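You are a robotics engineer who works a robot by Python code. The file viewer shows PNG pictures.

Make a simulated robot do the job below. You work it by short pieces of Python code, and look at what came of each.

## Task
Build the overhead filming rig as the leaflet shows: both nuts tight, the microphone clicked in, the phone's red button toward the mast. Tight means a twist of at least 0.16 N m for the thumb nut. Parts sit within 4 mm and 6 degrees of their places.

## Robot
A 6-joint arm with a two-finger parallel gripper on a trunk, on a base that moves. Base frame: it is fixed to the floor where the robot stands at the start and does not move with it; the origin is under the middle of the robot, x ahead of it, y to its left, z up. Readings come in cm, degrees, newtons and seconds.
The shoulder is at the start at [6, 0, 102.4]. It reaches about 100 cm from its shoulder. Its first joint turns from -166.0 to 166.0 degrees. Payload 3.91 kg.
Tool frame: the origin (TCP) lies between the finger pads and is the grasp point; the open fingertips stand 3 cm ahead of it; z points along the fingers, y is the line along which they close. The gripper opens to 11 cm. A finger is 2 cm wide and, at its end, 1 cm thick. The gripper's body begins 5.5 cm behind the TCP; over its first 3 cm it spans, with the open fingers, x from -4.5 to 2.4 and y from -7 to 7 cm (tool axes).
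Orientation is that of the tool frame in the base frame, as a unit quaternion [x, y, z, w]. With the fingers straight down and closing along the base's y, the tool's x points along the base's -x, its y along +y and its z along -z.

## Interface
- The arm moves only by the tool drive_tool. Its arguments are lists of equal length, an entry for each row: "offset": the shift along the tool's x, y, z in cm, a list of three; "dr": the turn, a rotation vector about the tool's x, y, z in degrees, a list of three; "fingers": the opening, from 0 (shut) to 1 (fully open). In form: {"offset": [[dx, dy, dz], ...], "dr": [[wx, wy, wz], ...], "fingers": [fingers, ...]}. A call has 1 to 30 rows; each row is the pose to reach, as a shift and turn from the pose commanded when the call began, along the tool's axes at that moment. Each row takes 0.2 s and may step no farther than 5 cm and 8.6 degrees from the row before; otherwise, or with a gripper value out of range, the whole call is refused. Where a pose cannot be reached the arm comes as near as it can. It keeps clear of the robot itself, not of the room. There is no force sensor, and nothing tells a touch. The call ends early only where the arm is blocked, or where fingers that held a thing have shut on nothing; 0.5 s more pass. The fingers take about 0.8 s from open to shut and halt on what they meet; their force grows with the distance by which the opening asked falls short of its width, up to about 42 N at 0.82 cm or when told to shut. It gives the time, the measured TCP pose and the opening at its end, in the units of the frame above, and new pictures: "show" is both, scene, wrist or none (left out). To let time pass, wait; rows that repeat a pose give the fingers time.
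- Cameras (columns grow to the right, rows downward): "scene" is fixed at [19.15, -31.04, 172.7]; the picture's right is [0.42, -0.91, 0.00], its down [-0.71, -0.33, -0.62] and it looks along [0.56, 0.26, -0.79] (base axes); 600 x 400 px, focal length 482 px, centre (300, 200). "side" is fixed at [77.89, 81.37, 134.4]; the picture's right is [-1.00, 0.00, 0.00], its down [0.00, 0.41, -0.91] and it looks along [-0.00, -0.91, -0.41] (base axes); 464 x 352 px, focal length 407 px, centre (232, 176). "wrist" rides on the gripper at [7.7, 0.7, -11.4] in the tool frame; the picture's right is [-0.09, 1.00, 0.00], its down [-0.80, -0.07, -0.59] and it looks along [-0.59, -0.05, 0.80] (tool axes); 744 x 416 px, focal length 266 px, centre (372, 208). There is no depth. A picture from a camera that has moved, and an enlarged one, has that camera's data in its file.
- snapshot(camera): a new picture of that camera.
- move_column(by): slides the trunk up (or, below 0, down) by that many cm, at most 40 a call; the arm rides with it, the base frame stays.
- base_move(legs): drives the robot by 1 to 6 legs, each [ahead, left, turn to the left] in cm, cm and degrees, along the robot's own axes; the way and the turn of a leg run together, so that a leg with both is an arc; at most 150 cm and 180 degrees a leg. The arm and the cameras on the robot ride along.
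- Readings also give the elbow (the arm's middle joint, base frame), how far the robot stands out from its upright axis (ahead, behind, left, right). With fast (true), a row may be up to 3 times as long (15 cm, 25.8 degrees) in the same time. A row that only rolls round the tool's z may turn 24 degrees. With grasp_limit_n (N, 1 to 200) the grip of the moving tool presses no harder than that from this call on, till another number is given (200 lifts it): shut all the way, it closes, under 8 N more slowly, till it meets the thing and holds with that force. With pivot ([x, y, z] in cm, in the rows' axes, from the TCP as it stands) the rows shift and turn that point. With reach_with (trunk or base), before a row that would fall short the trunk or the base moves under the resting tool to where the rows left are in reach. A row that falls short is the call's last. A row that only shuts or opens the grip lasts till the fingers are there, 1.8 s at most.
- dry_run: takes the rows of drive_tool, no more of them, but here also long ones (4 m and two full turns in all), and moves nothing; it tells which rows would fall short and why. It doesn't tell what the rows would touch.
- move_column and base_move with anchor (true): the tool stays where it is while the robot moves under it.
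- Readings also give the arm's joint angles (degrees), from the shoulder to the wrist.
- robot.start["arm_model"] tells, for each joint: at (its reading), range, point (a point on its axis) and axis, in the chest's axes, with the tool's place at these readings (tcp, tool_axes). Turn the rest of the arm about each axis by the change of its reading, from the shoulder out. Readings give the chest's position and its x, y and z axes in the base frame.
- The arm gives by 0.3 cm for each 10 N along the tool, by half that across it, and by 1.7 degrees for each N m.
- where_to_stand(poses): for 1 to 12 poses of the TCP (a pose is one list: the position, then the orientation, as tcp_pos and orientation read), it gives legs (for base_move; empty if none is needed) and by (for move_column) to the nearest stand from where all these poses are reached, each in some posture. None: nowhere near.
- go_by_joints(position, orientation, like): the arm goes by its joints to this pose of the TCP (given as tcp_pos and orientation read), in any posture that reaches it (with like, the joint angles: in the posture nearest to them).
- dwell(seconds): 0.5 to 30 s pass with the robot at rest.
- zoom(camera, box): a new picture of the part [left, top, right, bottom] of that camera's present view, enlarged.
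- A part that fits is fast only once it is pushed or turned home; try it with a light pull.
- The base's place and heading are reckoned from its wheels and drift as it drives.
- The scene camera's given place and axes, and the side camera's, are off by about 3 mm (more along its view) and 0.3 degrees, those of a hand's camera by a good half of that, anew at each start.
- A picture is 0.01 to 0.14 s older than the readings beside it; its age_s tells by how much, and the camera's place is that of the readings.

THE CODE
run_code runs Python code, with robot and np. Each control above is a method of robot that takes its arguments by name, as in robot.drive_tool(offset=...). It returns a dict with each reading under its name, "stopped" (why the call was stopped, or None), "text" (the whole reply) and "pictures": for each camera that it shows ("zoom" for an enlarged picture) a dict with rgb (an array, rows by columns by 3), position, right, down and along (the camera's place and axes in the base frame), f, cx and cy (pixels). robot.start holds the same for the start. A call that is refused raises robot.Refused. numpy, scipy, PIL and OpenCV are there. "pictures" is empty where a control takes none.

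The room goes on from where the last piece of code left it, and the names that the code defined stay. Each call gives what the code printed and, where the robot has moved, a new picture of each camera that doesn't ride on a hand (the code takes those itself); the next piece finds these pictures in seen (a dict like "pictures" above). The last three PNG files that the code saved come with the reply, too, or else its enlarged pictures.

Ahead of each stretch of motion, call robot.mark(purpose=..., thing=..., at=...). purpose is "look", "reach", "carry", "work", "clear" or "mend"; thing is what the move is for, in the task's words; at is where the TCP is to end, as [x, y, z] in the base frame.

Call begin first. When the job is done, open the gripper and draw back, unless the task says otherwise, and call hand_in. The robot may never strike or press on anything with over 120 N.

Request:
begin()

```text
The code runs in /workdir/runs/start0.
time_s: 0.0
tcp_pos: [47.64, 20.47, 108.32]
orientation: [0.0, 1.0, 0.0, 0.0]
width: 11.01
joint angles: [-34.2, 23.7, 0.0, 82.7, 0.0, 73.5, 34.1]
elbow: [16.39, 7.08, 144.01]
trunk travel left (down, up): [-43.9, 10.1]
robot x, y, heading: [-0.18, -0.06, 0.3]
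stands out: [52.6, 28.0, 31.1, 28.0]
chest position: [0.01, 0.08, 102.47]
chest axes: [[1.0, 0.0, -0.0007], [0.0, 1.0, -0.0007], [0.0007, 0.0007, 1.0]]
at 0 s; pictures: scene, side
```

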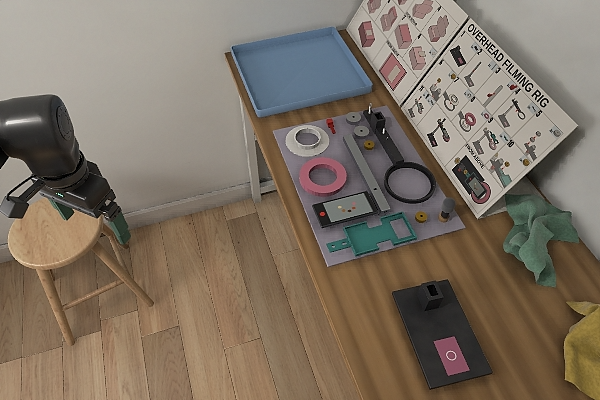

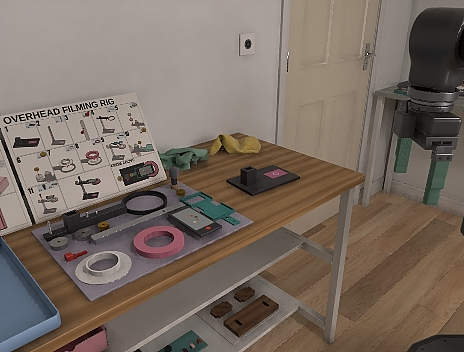

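```python
from PIL import Image
import json
print({k:v for k,v in robot.start.items() if k not in ('pictures','text')})
def save(p,name,scale=1):
    im=Image.fromarray(p['rgb'].astype(np.uint8))
    if scale!=1: im=im.resize((int(im.width*scale),int(im.height*scale)),Image.LANCZOS)
    im.save(name)
r=robot.zoom(camera='side',box=[0,85,170,225]); p=r['pictures']['zoom']; print(p['rgb'].shape); save(p,'a.png',2)
r=robot.zoom(camera='scene',box=[390,10,590,220]); p=r['pictures']['zoom']; print(p['rgb'].shape); save(p,'b.png',2)
r=robot.zoom(camera='scene',box=[340,0,480,110]); p=r['pictures']['zoom']; print(p['rgb'].shape); save(p,'c.png',2)
print(r['text'])
```

```text
{'stopped': None, 'time_s': 0.0, 'tcp_pos': [47.64, 20.47, 108.32], 'orientation': [0.0, 1.0, 0.0, 0.0], 'width': 11.01, 'joint angles': [-34.2, 23.7, 0.0, 82.7, 0.0, 73.5, 34.1], 'elbow': [16.39, 7.08, 144.01], 'trunk travel left (down, up)': [-43.9, 10.1], 'robot x, y, heading': [-0.18, -0.06, 0.3], 'stands out': [52.6, 28.0, 31.1, 28.0], 'chest position': [0.01, 0.08, 102.47], 'chest axes': [[1.0, 0.0, -0.0007], [0.0, 1.0, -0.0007], [0.0007, 0.0007, 1.0]], 'arm_model': {'at': [-34.2, 23.75, 0.0, 82.69, 0.02, 73.5, 34.11], 'range': [[-164.0, 164.0], [-84.0, 118.0], [0.0, 0.0], [2.0, 152.0], [-164.0, 164.0], [-115.0, 115.0], [-172.0, 172.0]], 'point': [[5.94, -0.06, -17.98], [5.93, -0.07, 0.02], [10.22, 2.84, 11.83], [16.44, 7.06, 41.4], [24.41, 12.48, 33.35], [47.49, 20.3, 26.44], [47.5, 20.31, 19.44]], 'axis': [[0.0007, 0.0007, -1.0], [-0.5621, 0.8271, 0.0002], [0.0, 0.0, 0.0], [-0.5621, 0.8271, 0.0002], [0.7934, 0.5393, -0.2821], [-0.562, 0.8271, 0.0006], [0.0013, 0.0016, -1.0]], 'slides': [False, False, False, False, False, False, False], 'tcp': [47.52, 20.33, 5.94], 'tool_axes': [[-1.0, -0.0014, -0.0013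], [-0.0014, 1.0, 0.0016], [0.0013, 0.0016, -1.0]]}}
(352, 464, 3)
(400, 600, 3)
(400, 600, 3)
3.64 times; it has an f, cx and cy of its own
at 0 s; pictures: a.png, b.png, c.png
```

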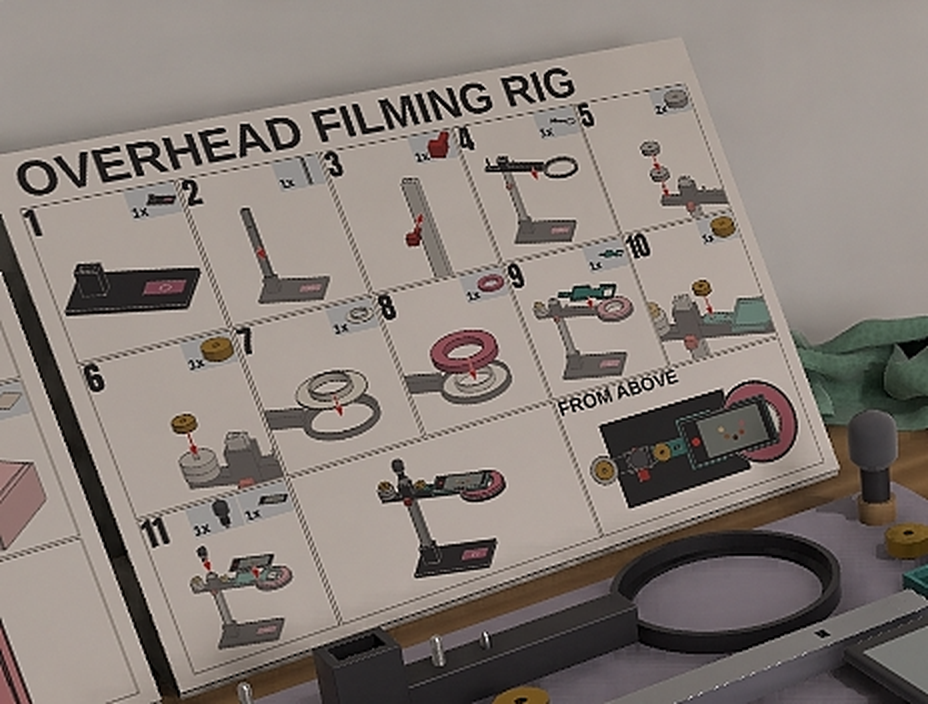

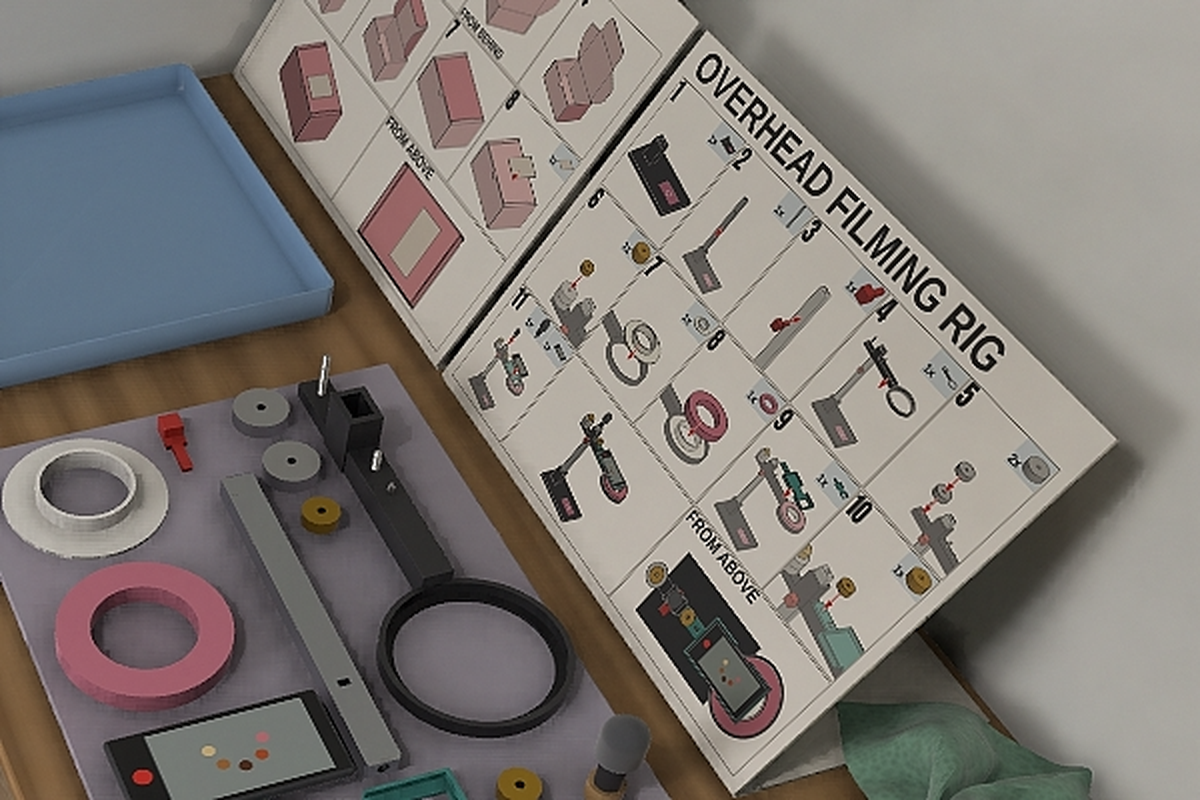

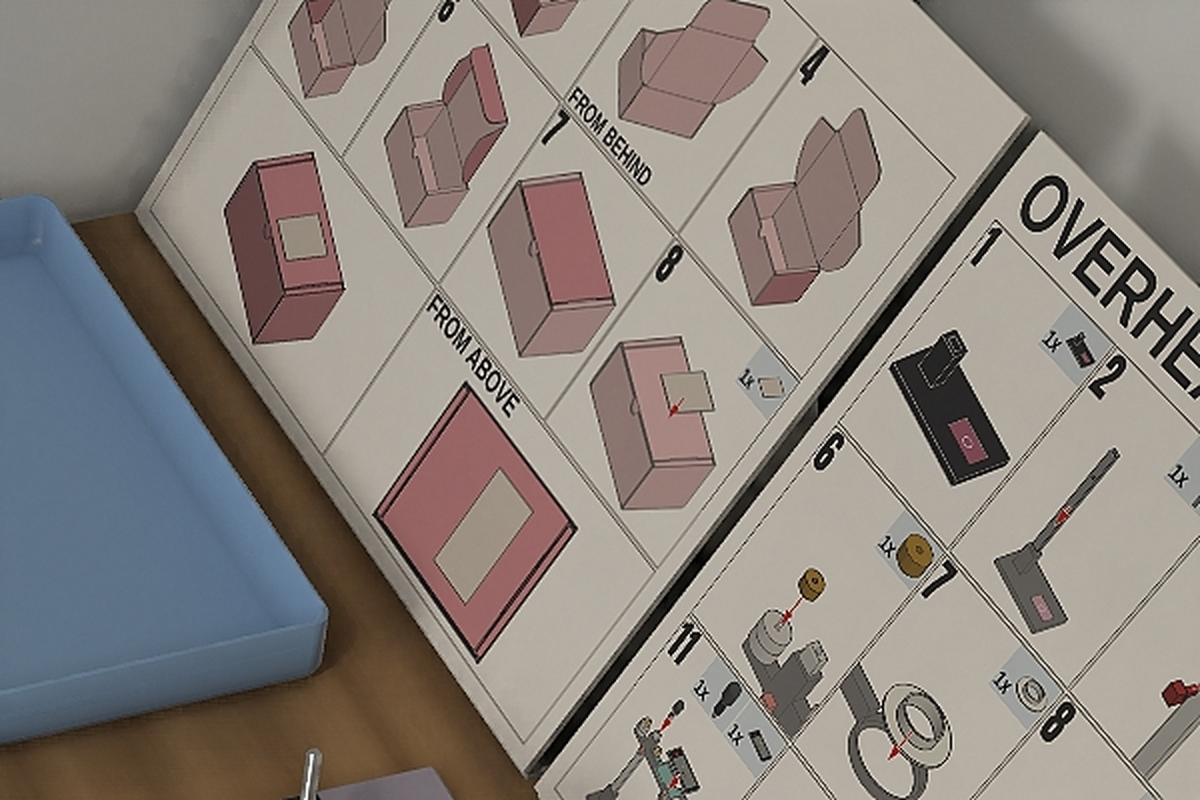

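```python
def zm(cam,box,name=None,scale=2):
    r=robot.zoom(camera=cam,box=list(box)); p=r['pictures']['zoom']
    if name: save(p,name,scale)
    return p
zm('side',[0,108,66,158],'a.png',2.5)
zm('side',[55,98,121,148],'b.png',2.5)
zm('side',[100,95,166,160],'c.png',2.5)
```

```text
at 0 s; pictures: a.png, b.png, c.png
```

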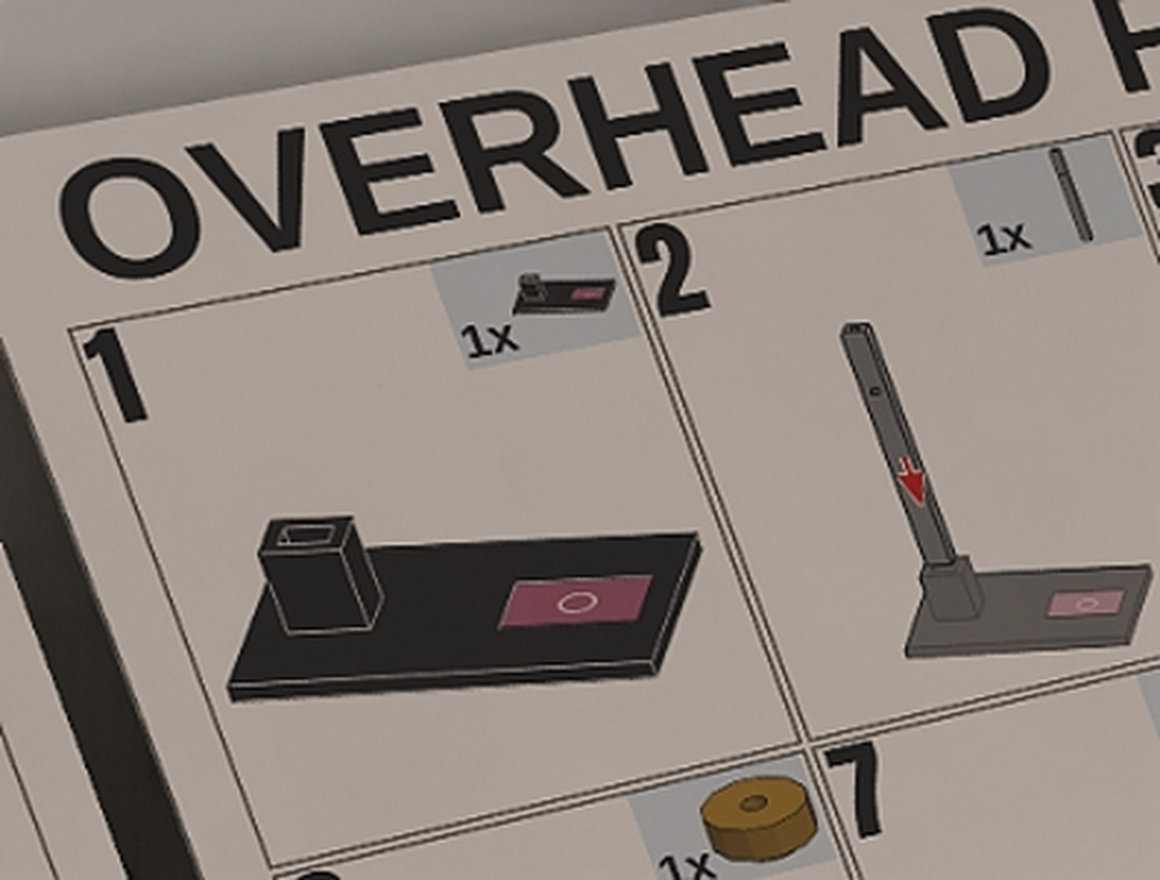

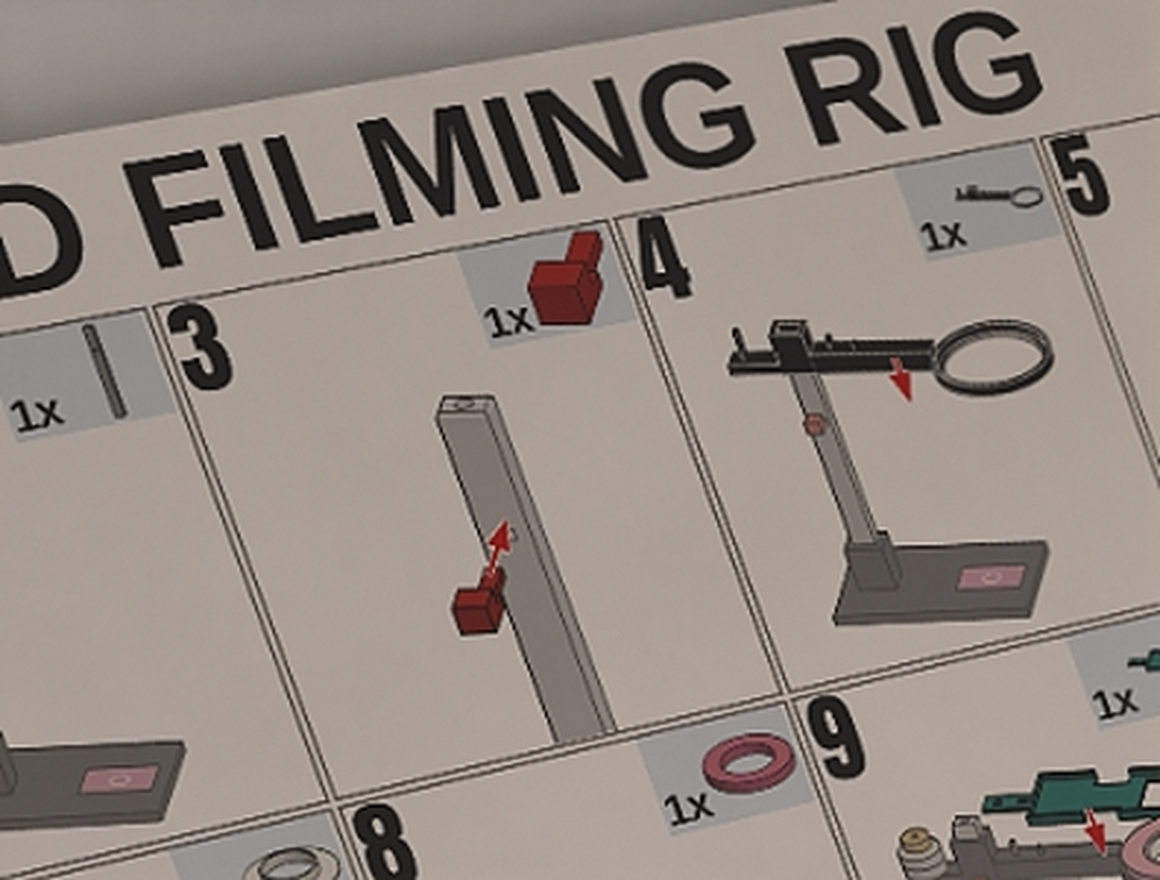

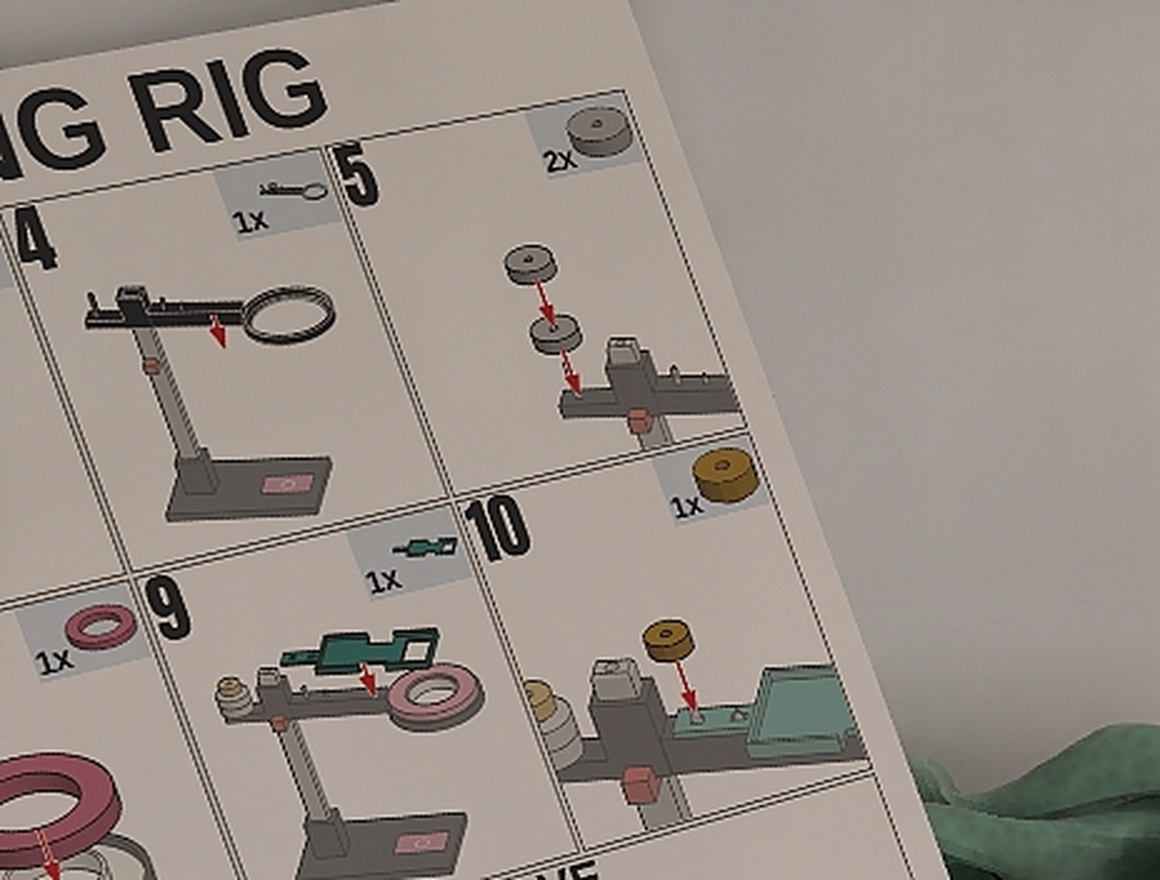

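```python
zm('side',[15,140,105,185],'a.png',2.5)
zm('side',[25,165,105,210],'b.png',2.5)
zm('side',[105,150,170,195],'c.png',2.5)
```

```text
at 0 s; pictures: a.png, b.png, c.png
```

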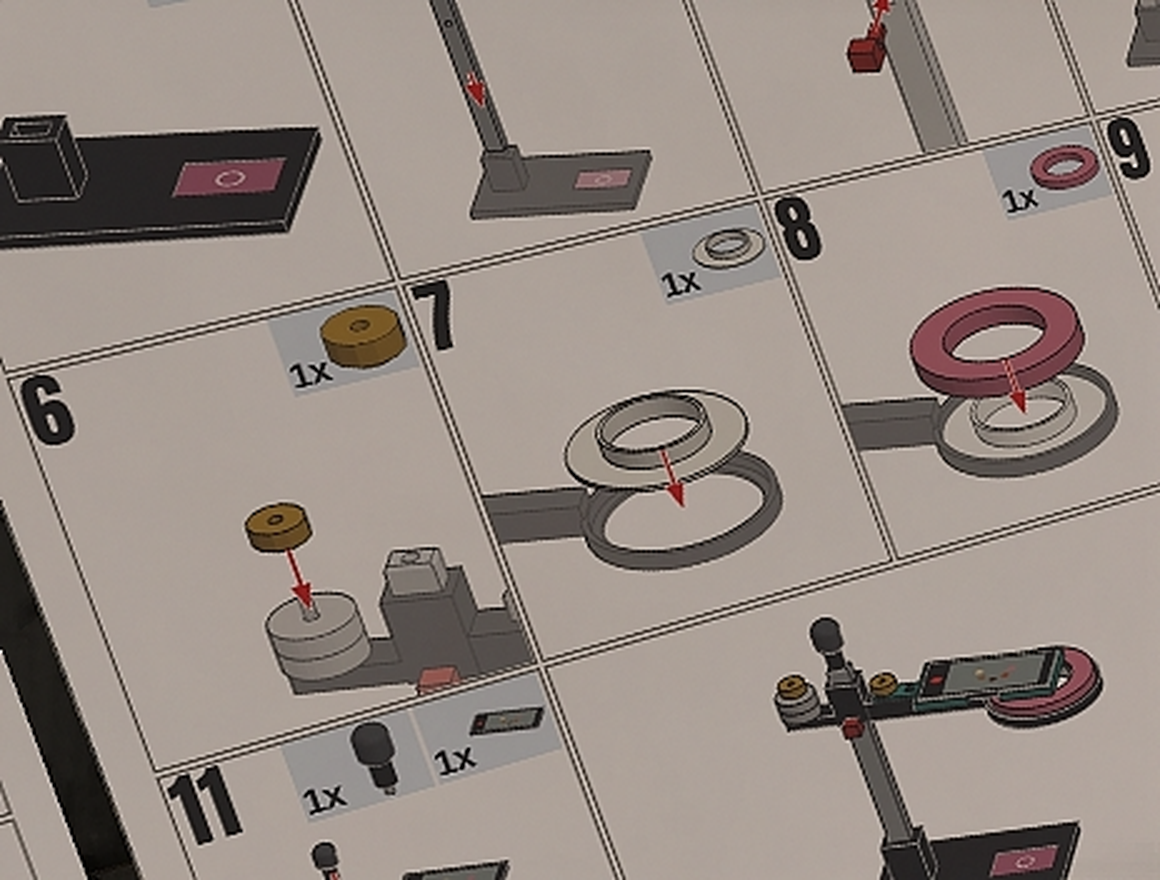

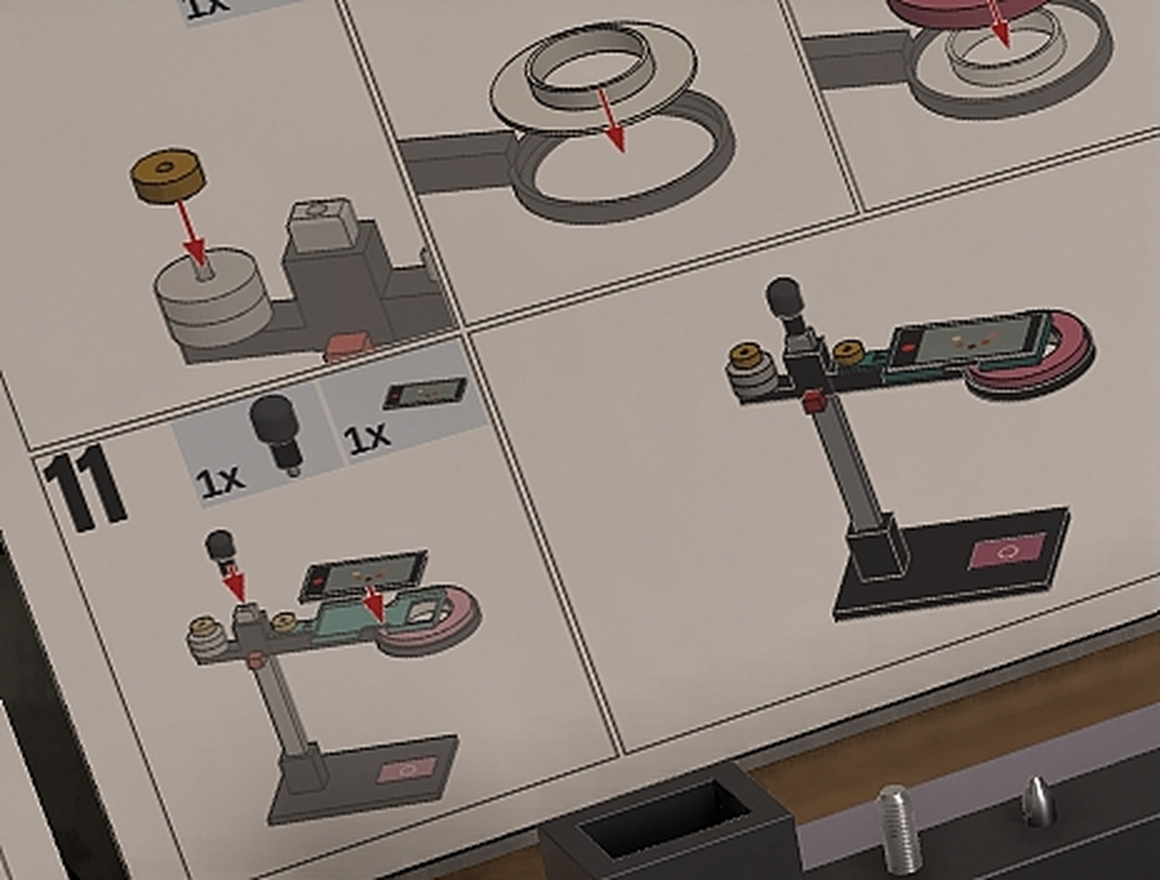

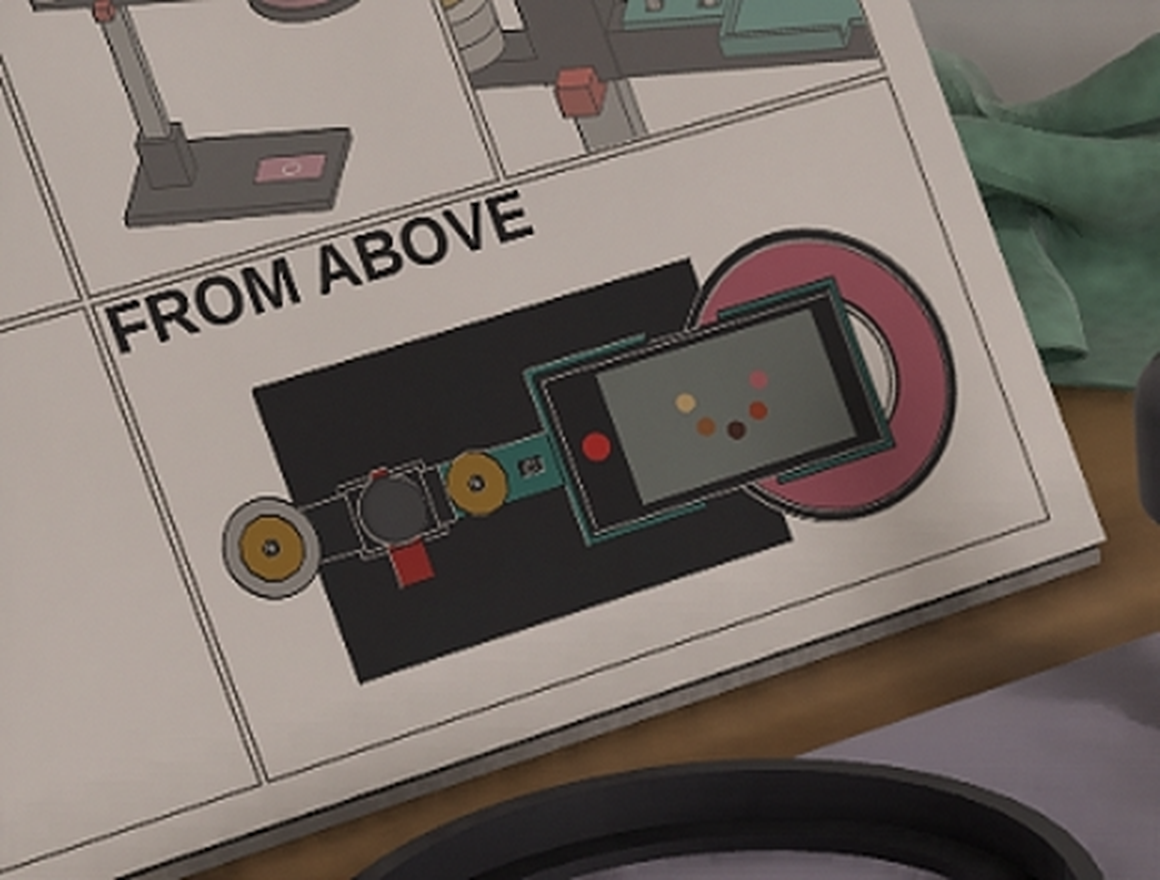

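```python
S0=robot.start['pictures']['scene']; D0=robot.start['pictures']['side']
for p in (S0,D0): print({k:v for k,v in p.items() if k!='rgb'})
Z={}
Z['s1']=zm('scene',[275,95,425,195],'a.png',2)
Z['s2']=zm('scene',[305,160,470,270],'b.png',2)
Z['s3']=zm('scene',[370,270,520,395],'c.png',2)
for k in Z: print({kk:v for kk,v in Z[k].items() if kk!='rgb'})
```

```text
{'position': array([ 19.15, -31.04, 172.7 ]), 'right': array([ 0.4186, -0.9082,  0.    ]), 'down': array([-0.7149, -0.3295, -0.6167]), 'along': array([ 0.5601,  0.2582, -0.7872]), 'f': 481.6, 'cx': 300.0, 'cy': 200.0, 'age_s': 0.105}
{'position': array([ 77.89,  81.37, 134.4 ]), 'right': array([-1.e+00,  5.e-04,  0.e+00]), 'down': array([ 2.000e-04,  4.137e-01, -9.104e-01]), 'along': array([-5.000e-04, -9.104e-01, -4.137e-01]), 'f': 407.3, 'cx': 232.0, 'cy': 176.0, 'age_s': 0.112}
{'position': array([ 19.15, -31.04, 172.7 ]), 'right': array([ 0.4186, -0.9082,  0.    ]), 'down': array([-0.7149, -0.3295, -0.6167]), 'along': array([ 0.5601,  0.2582, -0.7872]), 'f': 1926.5, 'cx': 100.0, 'cy': 420.0, 'age_s': 0.105}
{'position': array([ 19.15, -31.04, 172.7 ]), 'right': array([ 0.4186, -0.9082,  0.    ]), 'down': array([-0.7149, -0.3295, -0.6167]), 'along': array([ 0.5601,  0.2582, -0.7872]), 'f': 1751.4, 'cx': -18.2, 'cy': 145.5, 'age_s': 0.105}
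{'position': array([ 19.15, -31.04, 172.7 ]), 'right': array([ 0.4186, -0.9082,  0.    ]), 'down': array([-0.7149, -0.3295, -0.6167]), 'along': array([ 0.5601,  0.2582, -0.7872]), 'f': 1541.2, 'cx': -164.0, 'cy': -224.0, 'age_s': 0.105}
at 0 s; pictures: a.png, b.png, c.png
```

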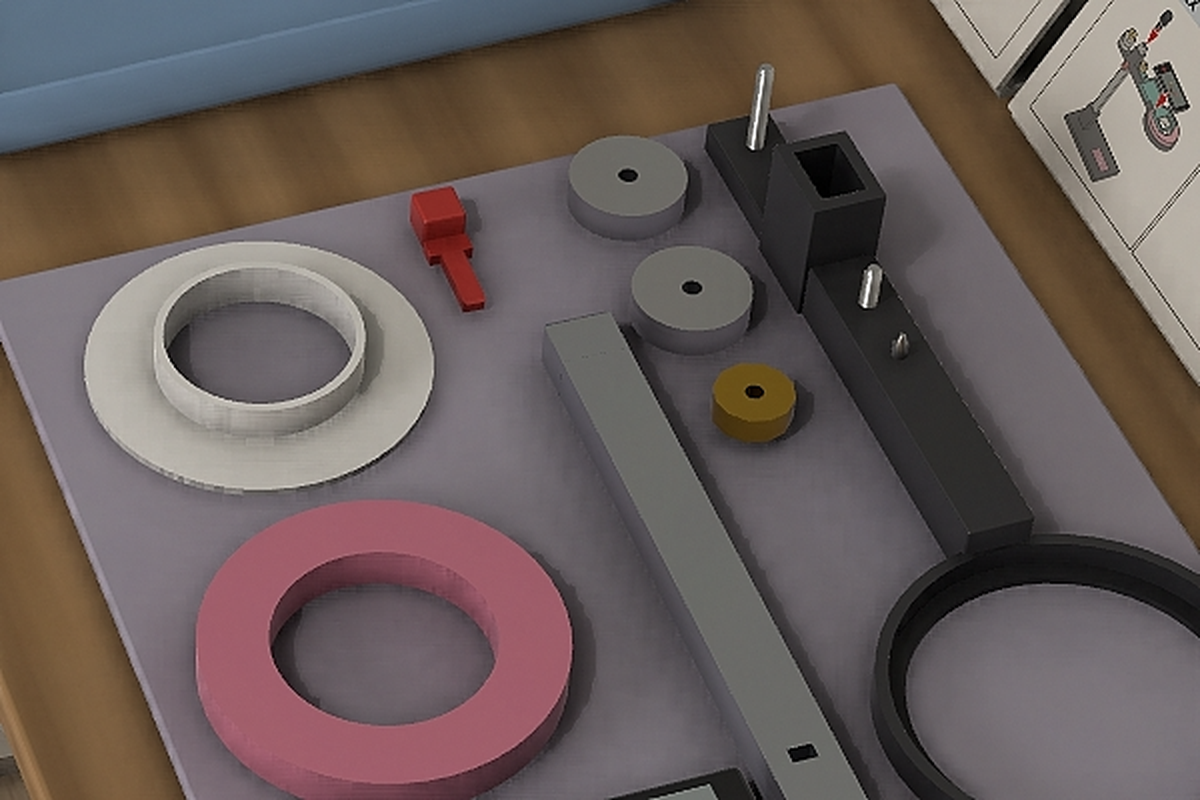

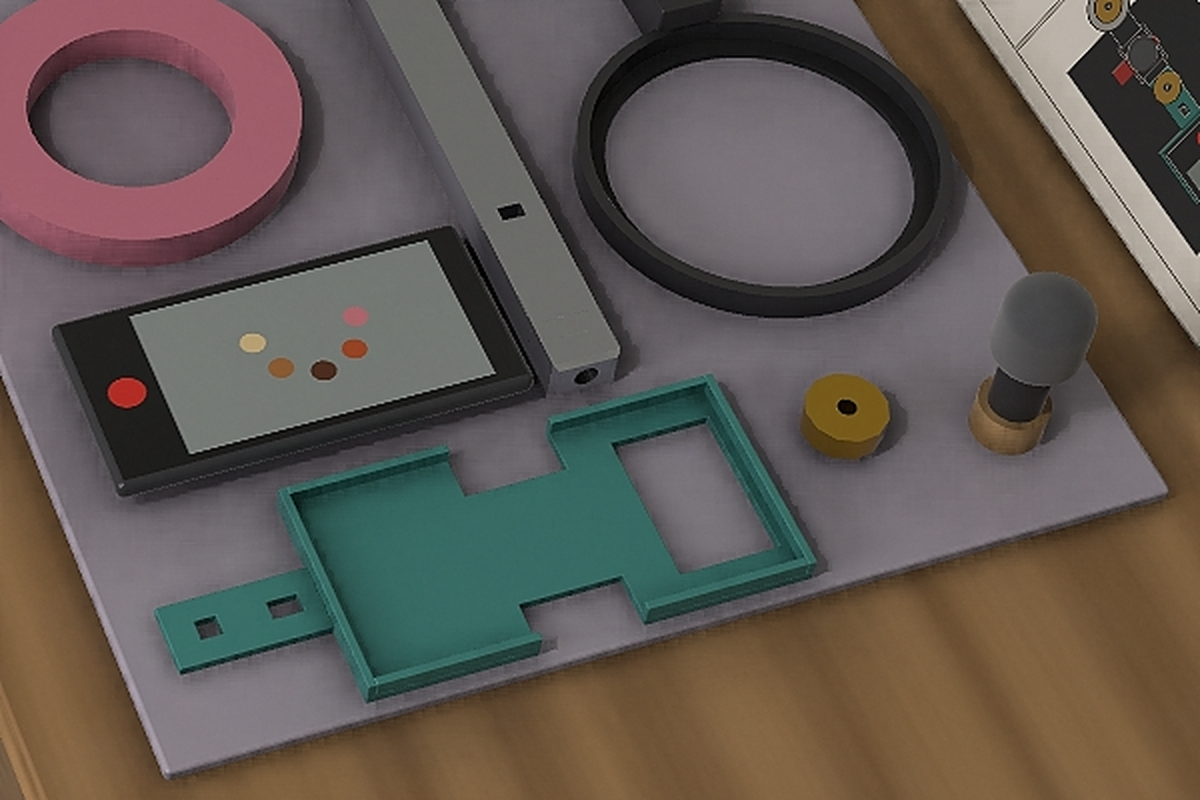

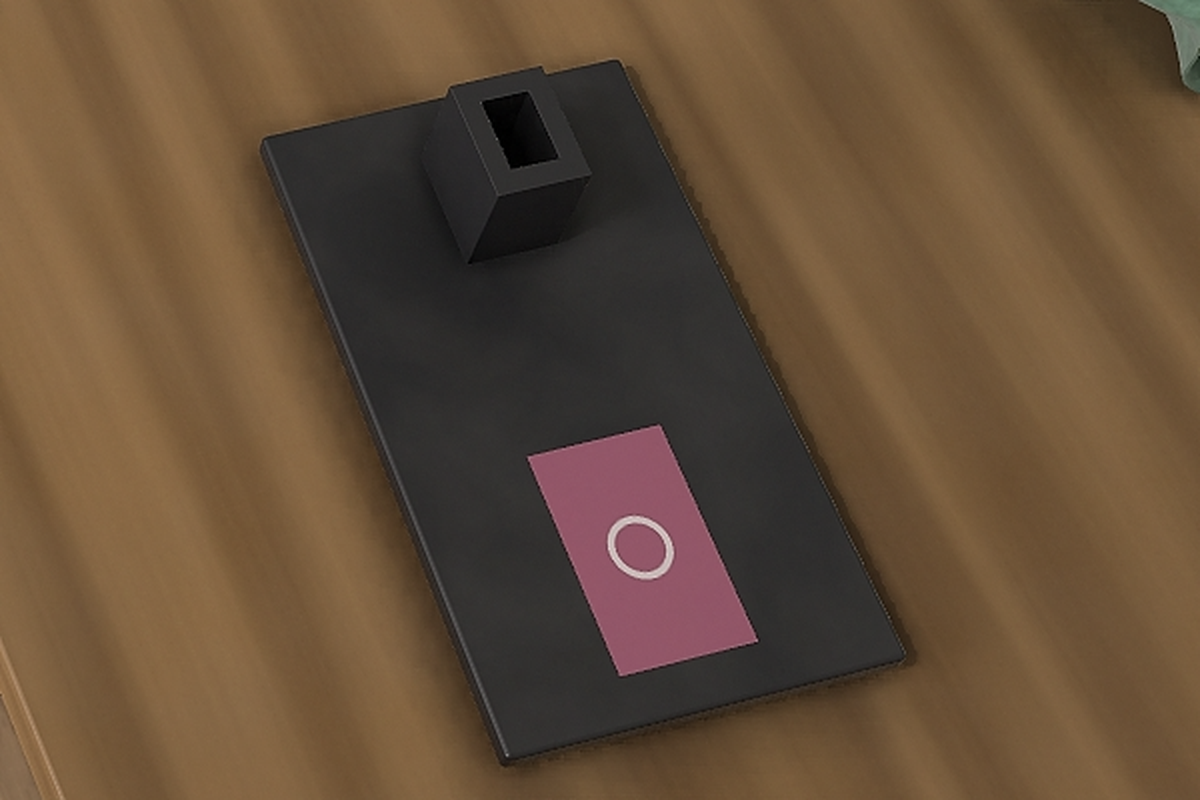

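```python
Z['d1']=zm('side',[30,200,146,288],'a.png',2.5)
Z['d2']=zm('side',[125,160,257,260],'b.png',2.5)
Z['d3']=zm('side',[220,145,307,211],'c.png',2.5)
```

```text
at 0 s; pictures: a.png, b.png, c.png
```

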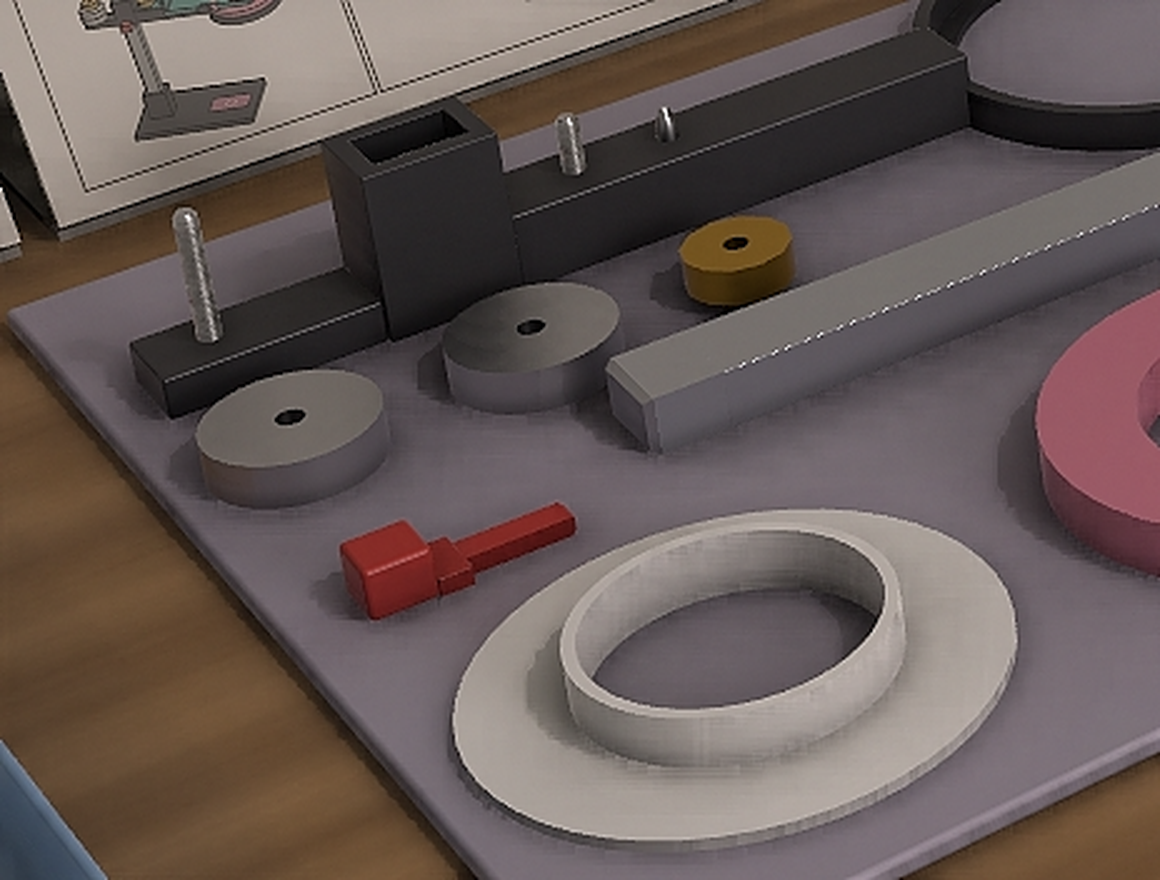

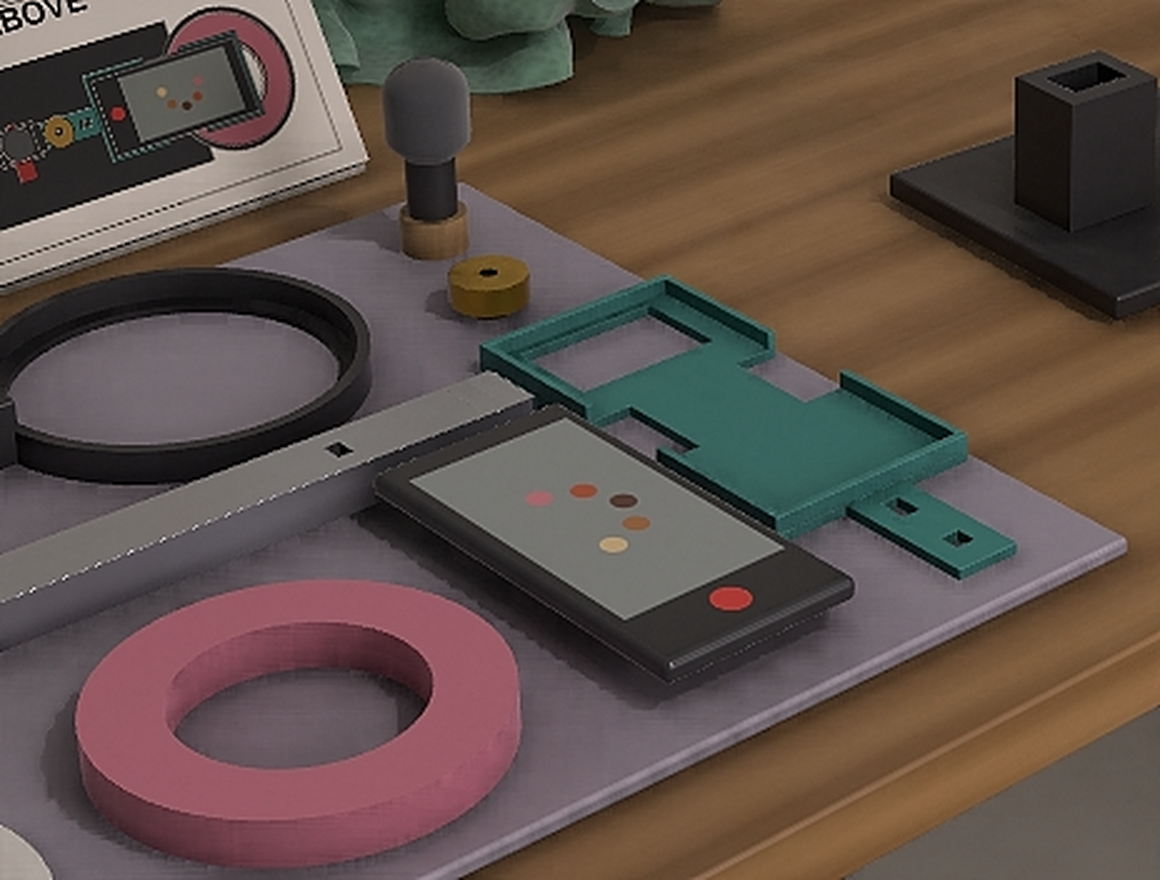

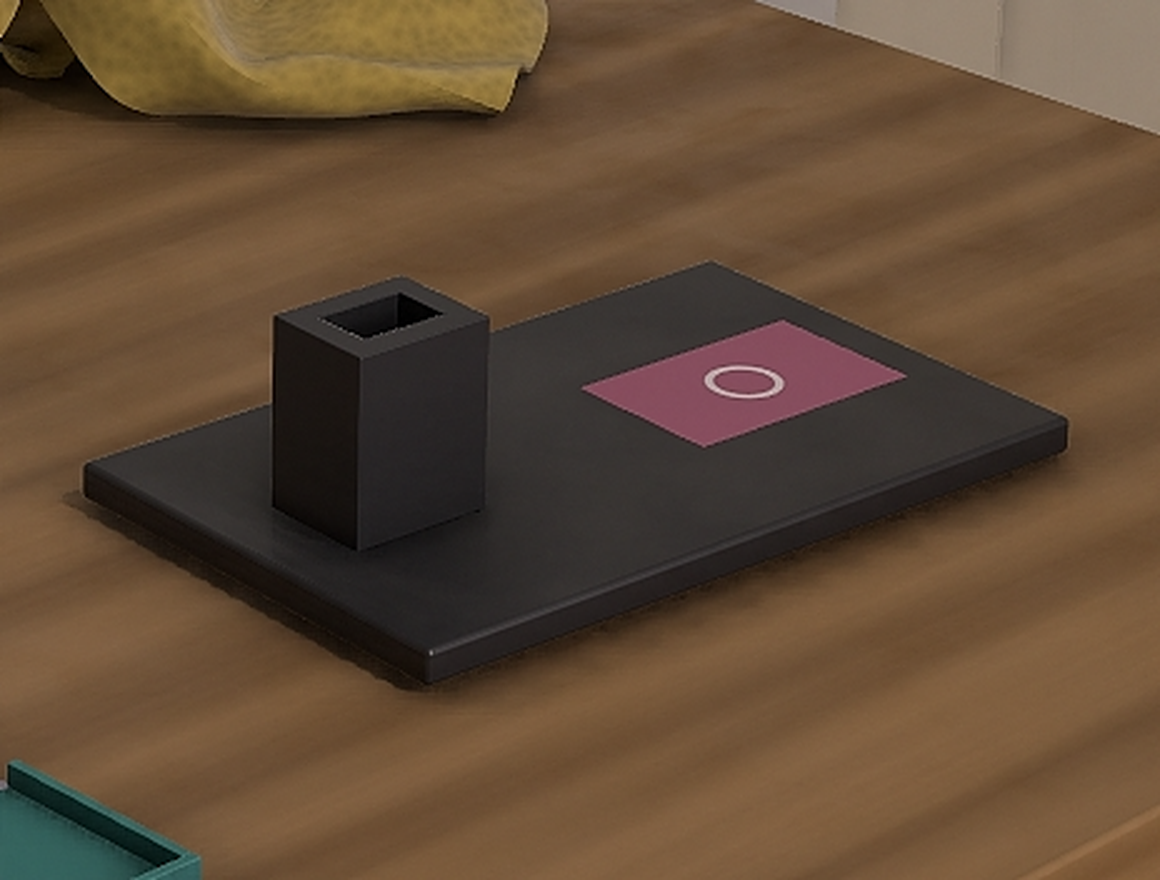

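```python
np.set_printoptions(precision=2,suppress=True,linewidth=160)
def ray(p,u,v):
    d=np.array(p['along'])+np.array(p['right'])*(u-p['cx'])/p['f']+np.array(p['down'])*(v-p['cy'])/p['f']
    return np.array(p['position'],float),d/np.linalg.norm(d)
def proj(p,X):
    X=np.atleast_2d(X)-p['position']; z=X@p['along']
    return np.stack([p['cx']+p['f']*(X@p['right'])/z,p['cy']+p['f']*(X@p['down'])/z],-1)
def tri(*rays):
    A=np.zeros((3,3));b=np.zeros(3)
    for o,d in rays:
        M=np.eye(3)-np.outer(d,d);A+=M;b+=M@o
    X=np.linalg.solve(A,b)
    e=[np.linalg.norm(np.cross(X-o,d)) for o,d in rays]
    return X,max(e)
def onz(p,u,v,z):
    o,d=ray(p,u,v); return o+d*(z-o[2])/d[2]
P={
'w1':('s1',628,175.5,'d1',290,416),
'w2':('s1',692,287.5,'d1',531,327),
'nut1':('s1',754.5,392,'d1',736,243),
'stud1top':('s1',766,67,'d1',185,210),
'stud1bot':('s1',755,146,'d1',209,338),
'stud2top':('s1',873,267,'d1',567,115),
'stud2bot':('s1',868,303,'d1',573,171),
'pegtop':('s1',902,333,'d1',665,107),
'slv_a':('s1',773,146,'d1',363,181),
'slv_b':('s1',846,131,'d1',323,141),
'slv_c':('s1',886,196,'d1',455,97),
'slv_d':('s1',815,212,'d1',497,135),
'beam_a':('s1',969,535,'d1',966,56),
'mat_a':('s1',895,85,'d1',8,311),
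'masthole':('s2',511,211.5,'d2',339,449),
'nut2':('s2',847,407,'d2',488,272),
'redbtn':('s2',127,392.5,'d2',731,598.5),
'dot_y':('s2',252.5,343,'d2',613,545),
'dot_p':('s2',356,316,'d2',539,498.5),
'cr_h1':('s2',208,628,'d2',958,538),
'cr_h2':('s2',285,606,'d2',903,506),
'cr_c1':('s2',711,375,'d2',481,347),
'cr_c2':('s2',816,565,'d2',667,276),
'cr_c3':('s2',369,688,'d2',967,437),
'cr_c4':('s2',278,490,'d2',781,527),
'mat_b':('s2',1167,491,'d2',464,184),
'mat_c':('s2',167,774,'d2',1127,543),
'sock_a':('s3',450,87,'d3',360,358),
'sock_b':('s3',542,67,'d3',273,317),
'sock_c':('s3',591,175,'d3',402,277),
'sock_d':('s3',498,196,'d3',490,316),
'lab_a':('s3',527.5,457.5,'d3',704,447),
'lab_b':('s3',660,425,'d3',582,387),
'lab_c':('s3',758,641,'d3',784,320),
'lab_d':('s3',620,676,'d3',908,376),
'sockbot_d':('s3',469,263,'d3',484,509),
}
W={}
for k,(a,u,v,b,u2,v2) in P.items():
    X,e=tri(ray(Z[a],u/2,v/2),ray(Z[b],u2/2.5,v2/2.5)); W[k]=X; print(k,X,round(e,2))
```

```text
w1 [119.54  -1.62  79.21] 0.11
w2 [115.1   -5.68  79.18] 0.08
nut1 [111.01  -9.41  79.37] 0.07
stud1top [122.87  -5.18  82.86] 0.09
stud1bot [122.96  -5.19  79.15] 0.1
stud2top [115.75 -11.65  81.92] 0.05
stud2bot [115.85 -11.69  80.2 ] 0.07
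pegtop [113.85 -13.4   81.19] 0.02
slv_a [119.12  -6.77  82.78] 0.06
slv_b [120.91  -8.8   82.77] 0.04
slv_c [118.36 -11.11  82.76] 0.05
slv_d [116.61  -9.17  82.74] 0.05
beam_a [107.03 -18.13  80.12] 0.07
mat_a [129.67  -8.42  77.91] 0.11
masthole [ 96.53 -16.13  79.54] 0.04
nut2 [ 93.39 -28.93  79.33] 0.01
redbtn [83.83 -7.2  79.63] 0.06
dot_y [ 87.48 -10.19  79.62] 0.06
dot_p [ 89.97 -12.93  79.63] 0.04
cr_h1 [ 77.26 -12.85  78.28] 0.05
cr_h2 [ 78.99 -14.77  78.32] 0.0
cr_c1 [ 93.15 -24.42  78.81] 0.02
cr_c2 [ 87.3  -29.76  78.76] 0.01
cr_c3 [ 76.98 -18.35  78.75] 0.01
cr_c4 [ 82.75 -12.97  78.69] 0.08
mat_b [ 95.6  -39.41  77.8 ] 0.05
mat_c [ 72.09 -13.61  77.68] 0.01
sock_a [ 73.2  -33.85  83.45] 0.01
sock_b [ 75.17 -36.37  83.41] 0.02
sock_c [ 72.03 -38.78  83.41] 0.03
sock_d [ 70.06 -36.29  83.47] 0.03
lab_a [ 64.49 -39.85  78.43] 0.05
lab_b [ 67.25 -43.38  78.47] 0.07
lab_c [ 61.73 -47.72  78.44] 0.09
lab_d [ 58.95 -44.17  78.43] 0.08
sockbot_d [ 70.12 -36.35  78.43] 0.08
at 0 s; pictures: none, as the robot has not moved
```

```python
import cv2
from PIL import ImageDraw
def ortho(p,c,half,z,res=0.1,ang=0,grid=5,name=None):
    # top view: picture up = direction ang (deg), left = +90deg
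    hx,hy=(half,half) if np.isscalar(half) else half
    a=np.radians(ang); ex=np.array([np.cos(a),np.sin(a),0]); ey=np.array([-np.sin(a),np.cos(a),0])
    H=int(2*hx/res);Wd=int(2*hy/res)
    I,J=np.mgrid[0:H,0:Wd]
    X=np.array([c[0],c[1],z])+(hx-(I[...,None]+.5)*res)*ex+(hy-(J[...,None]+.5)*res)*ey
    uv=proj(p,X.reshape(-1,3)).reshape(H,Wd,2).astype(np.float32)-0.5
    im=cv2.remap(p['rgb'].astype(np.uint8),uv[...,0],uv[...,1],cv2.INTER_CUBIC)
    if name:
        I=Image.fromarray(im);d=ImageDraw.Draw(I)
        if grid:
            cx_=np.dot([c[0],c[1],0],ex);cy_=np.dot([c[0],c[1],0],ey)
            for g in np.arange(np.ceil((cx_-hx)/grid)*grid,cx_+hx,grid):
                y=(cx_+hx-g)/res; d.line([(0,y),(Wd,y)],fill=(255,255,0),width=1); d.text((2,y),f'{g:g}',fill=(255,255,0))
            for g in np.arange(np.ceil((cy_-hy)/grid)*grid,cy_+hy,grid):
                x=(cy_+hy-g)/res; d.line([(x,0),(x,H)],fill=(0,255,255),width=1); d.text((x+2,2),f'{g:g}',fill=(0,255,255))
        I.save(name)
    return im
ortho(S0,(80,-10),80,77.45,res=0.16,grid=10,name='a.png');
ortho(D0,(80,-10),80,77.45,res=0.16,grid=10,name='b.png');
ortho(S0,(70,20),100,0,res=0.2,grid=10,name='c.png');
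```

```text
at 0 s; pictures: a.png, b.png, c.png
```

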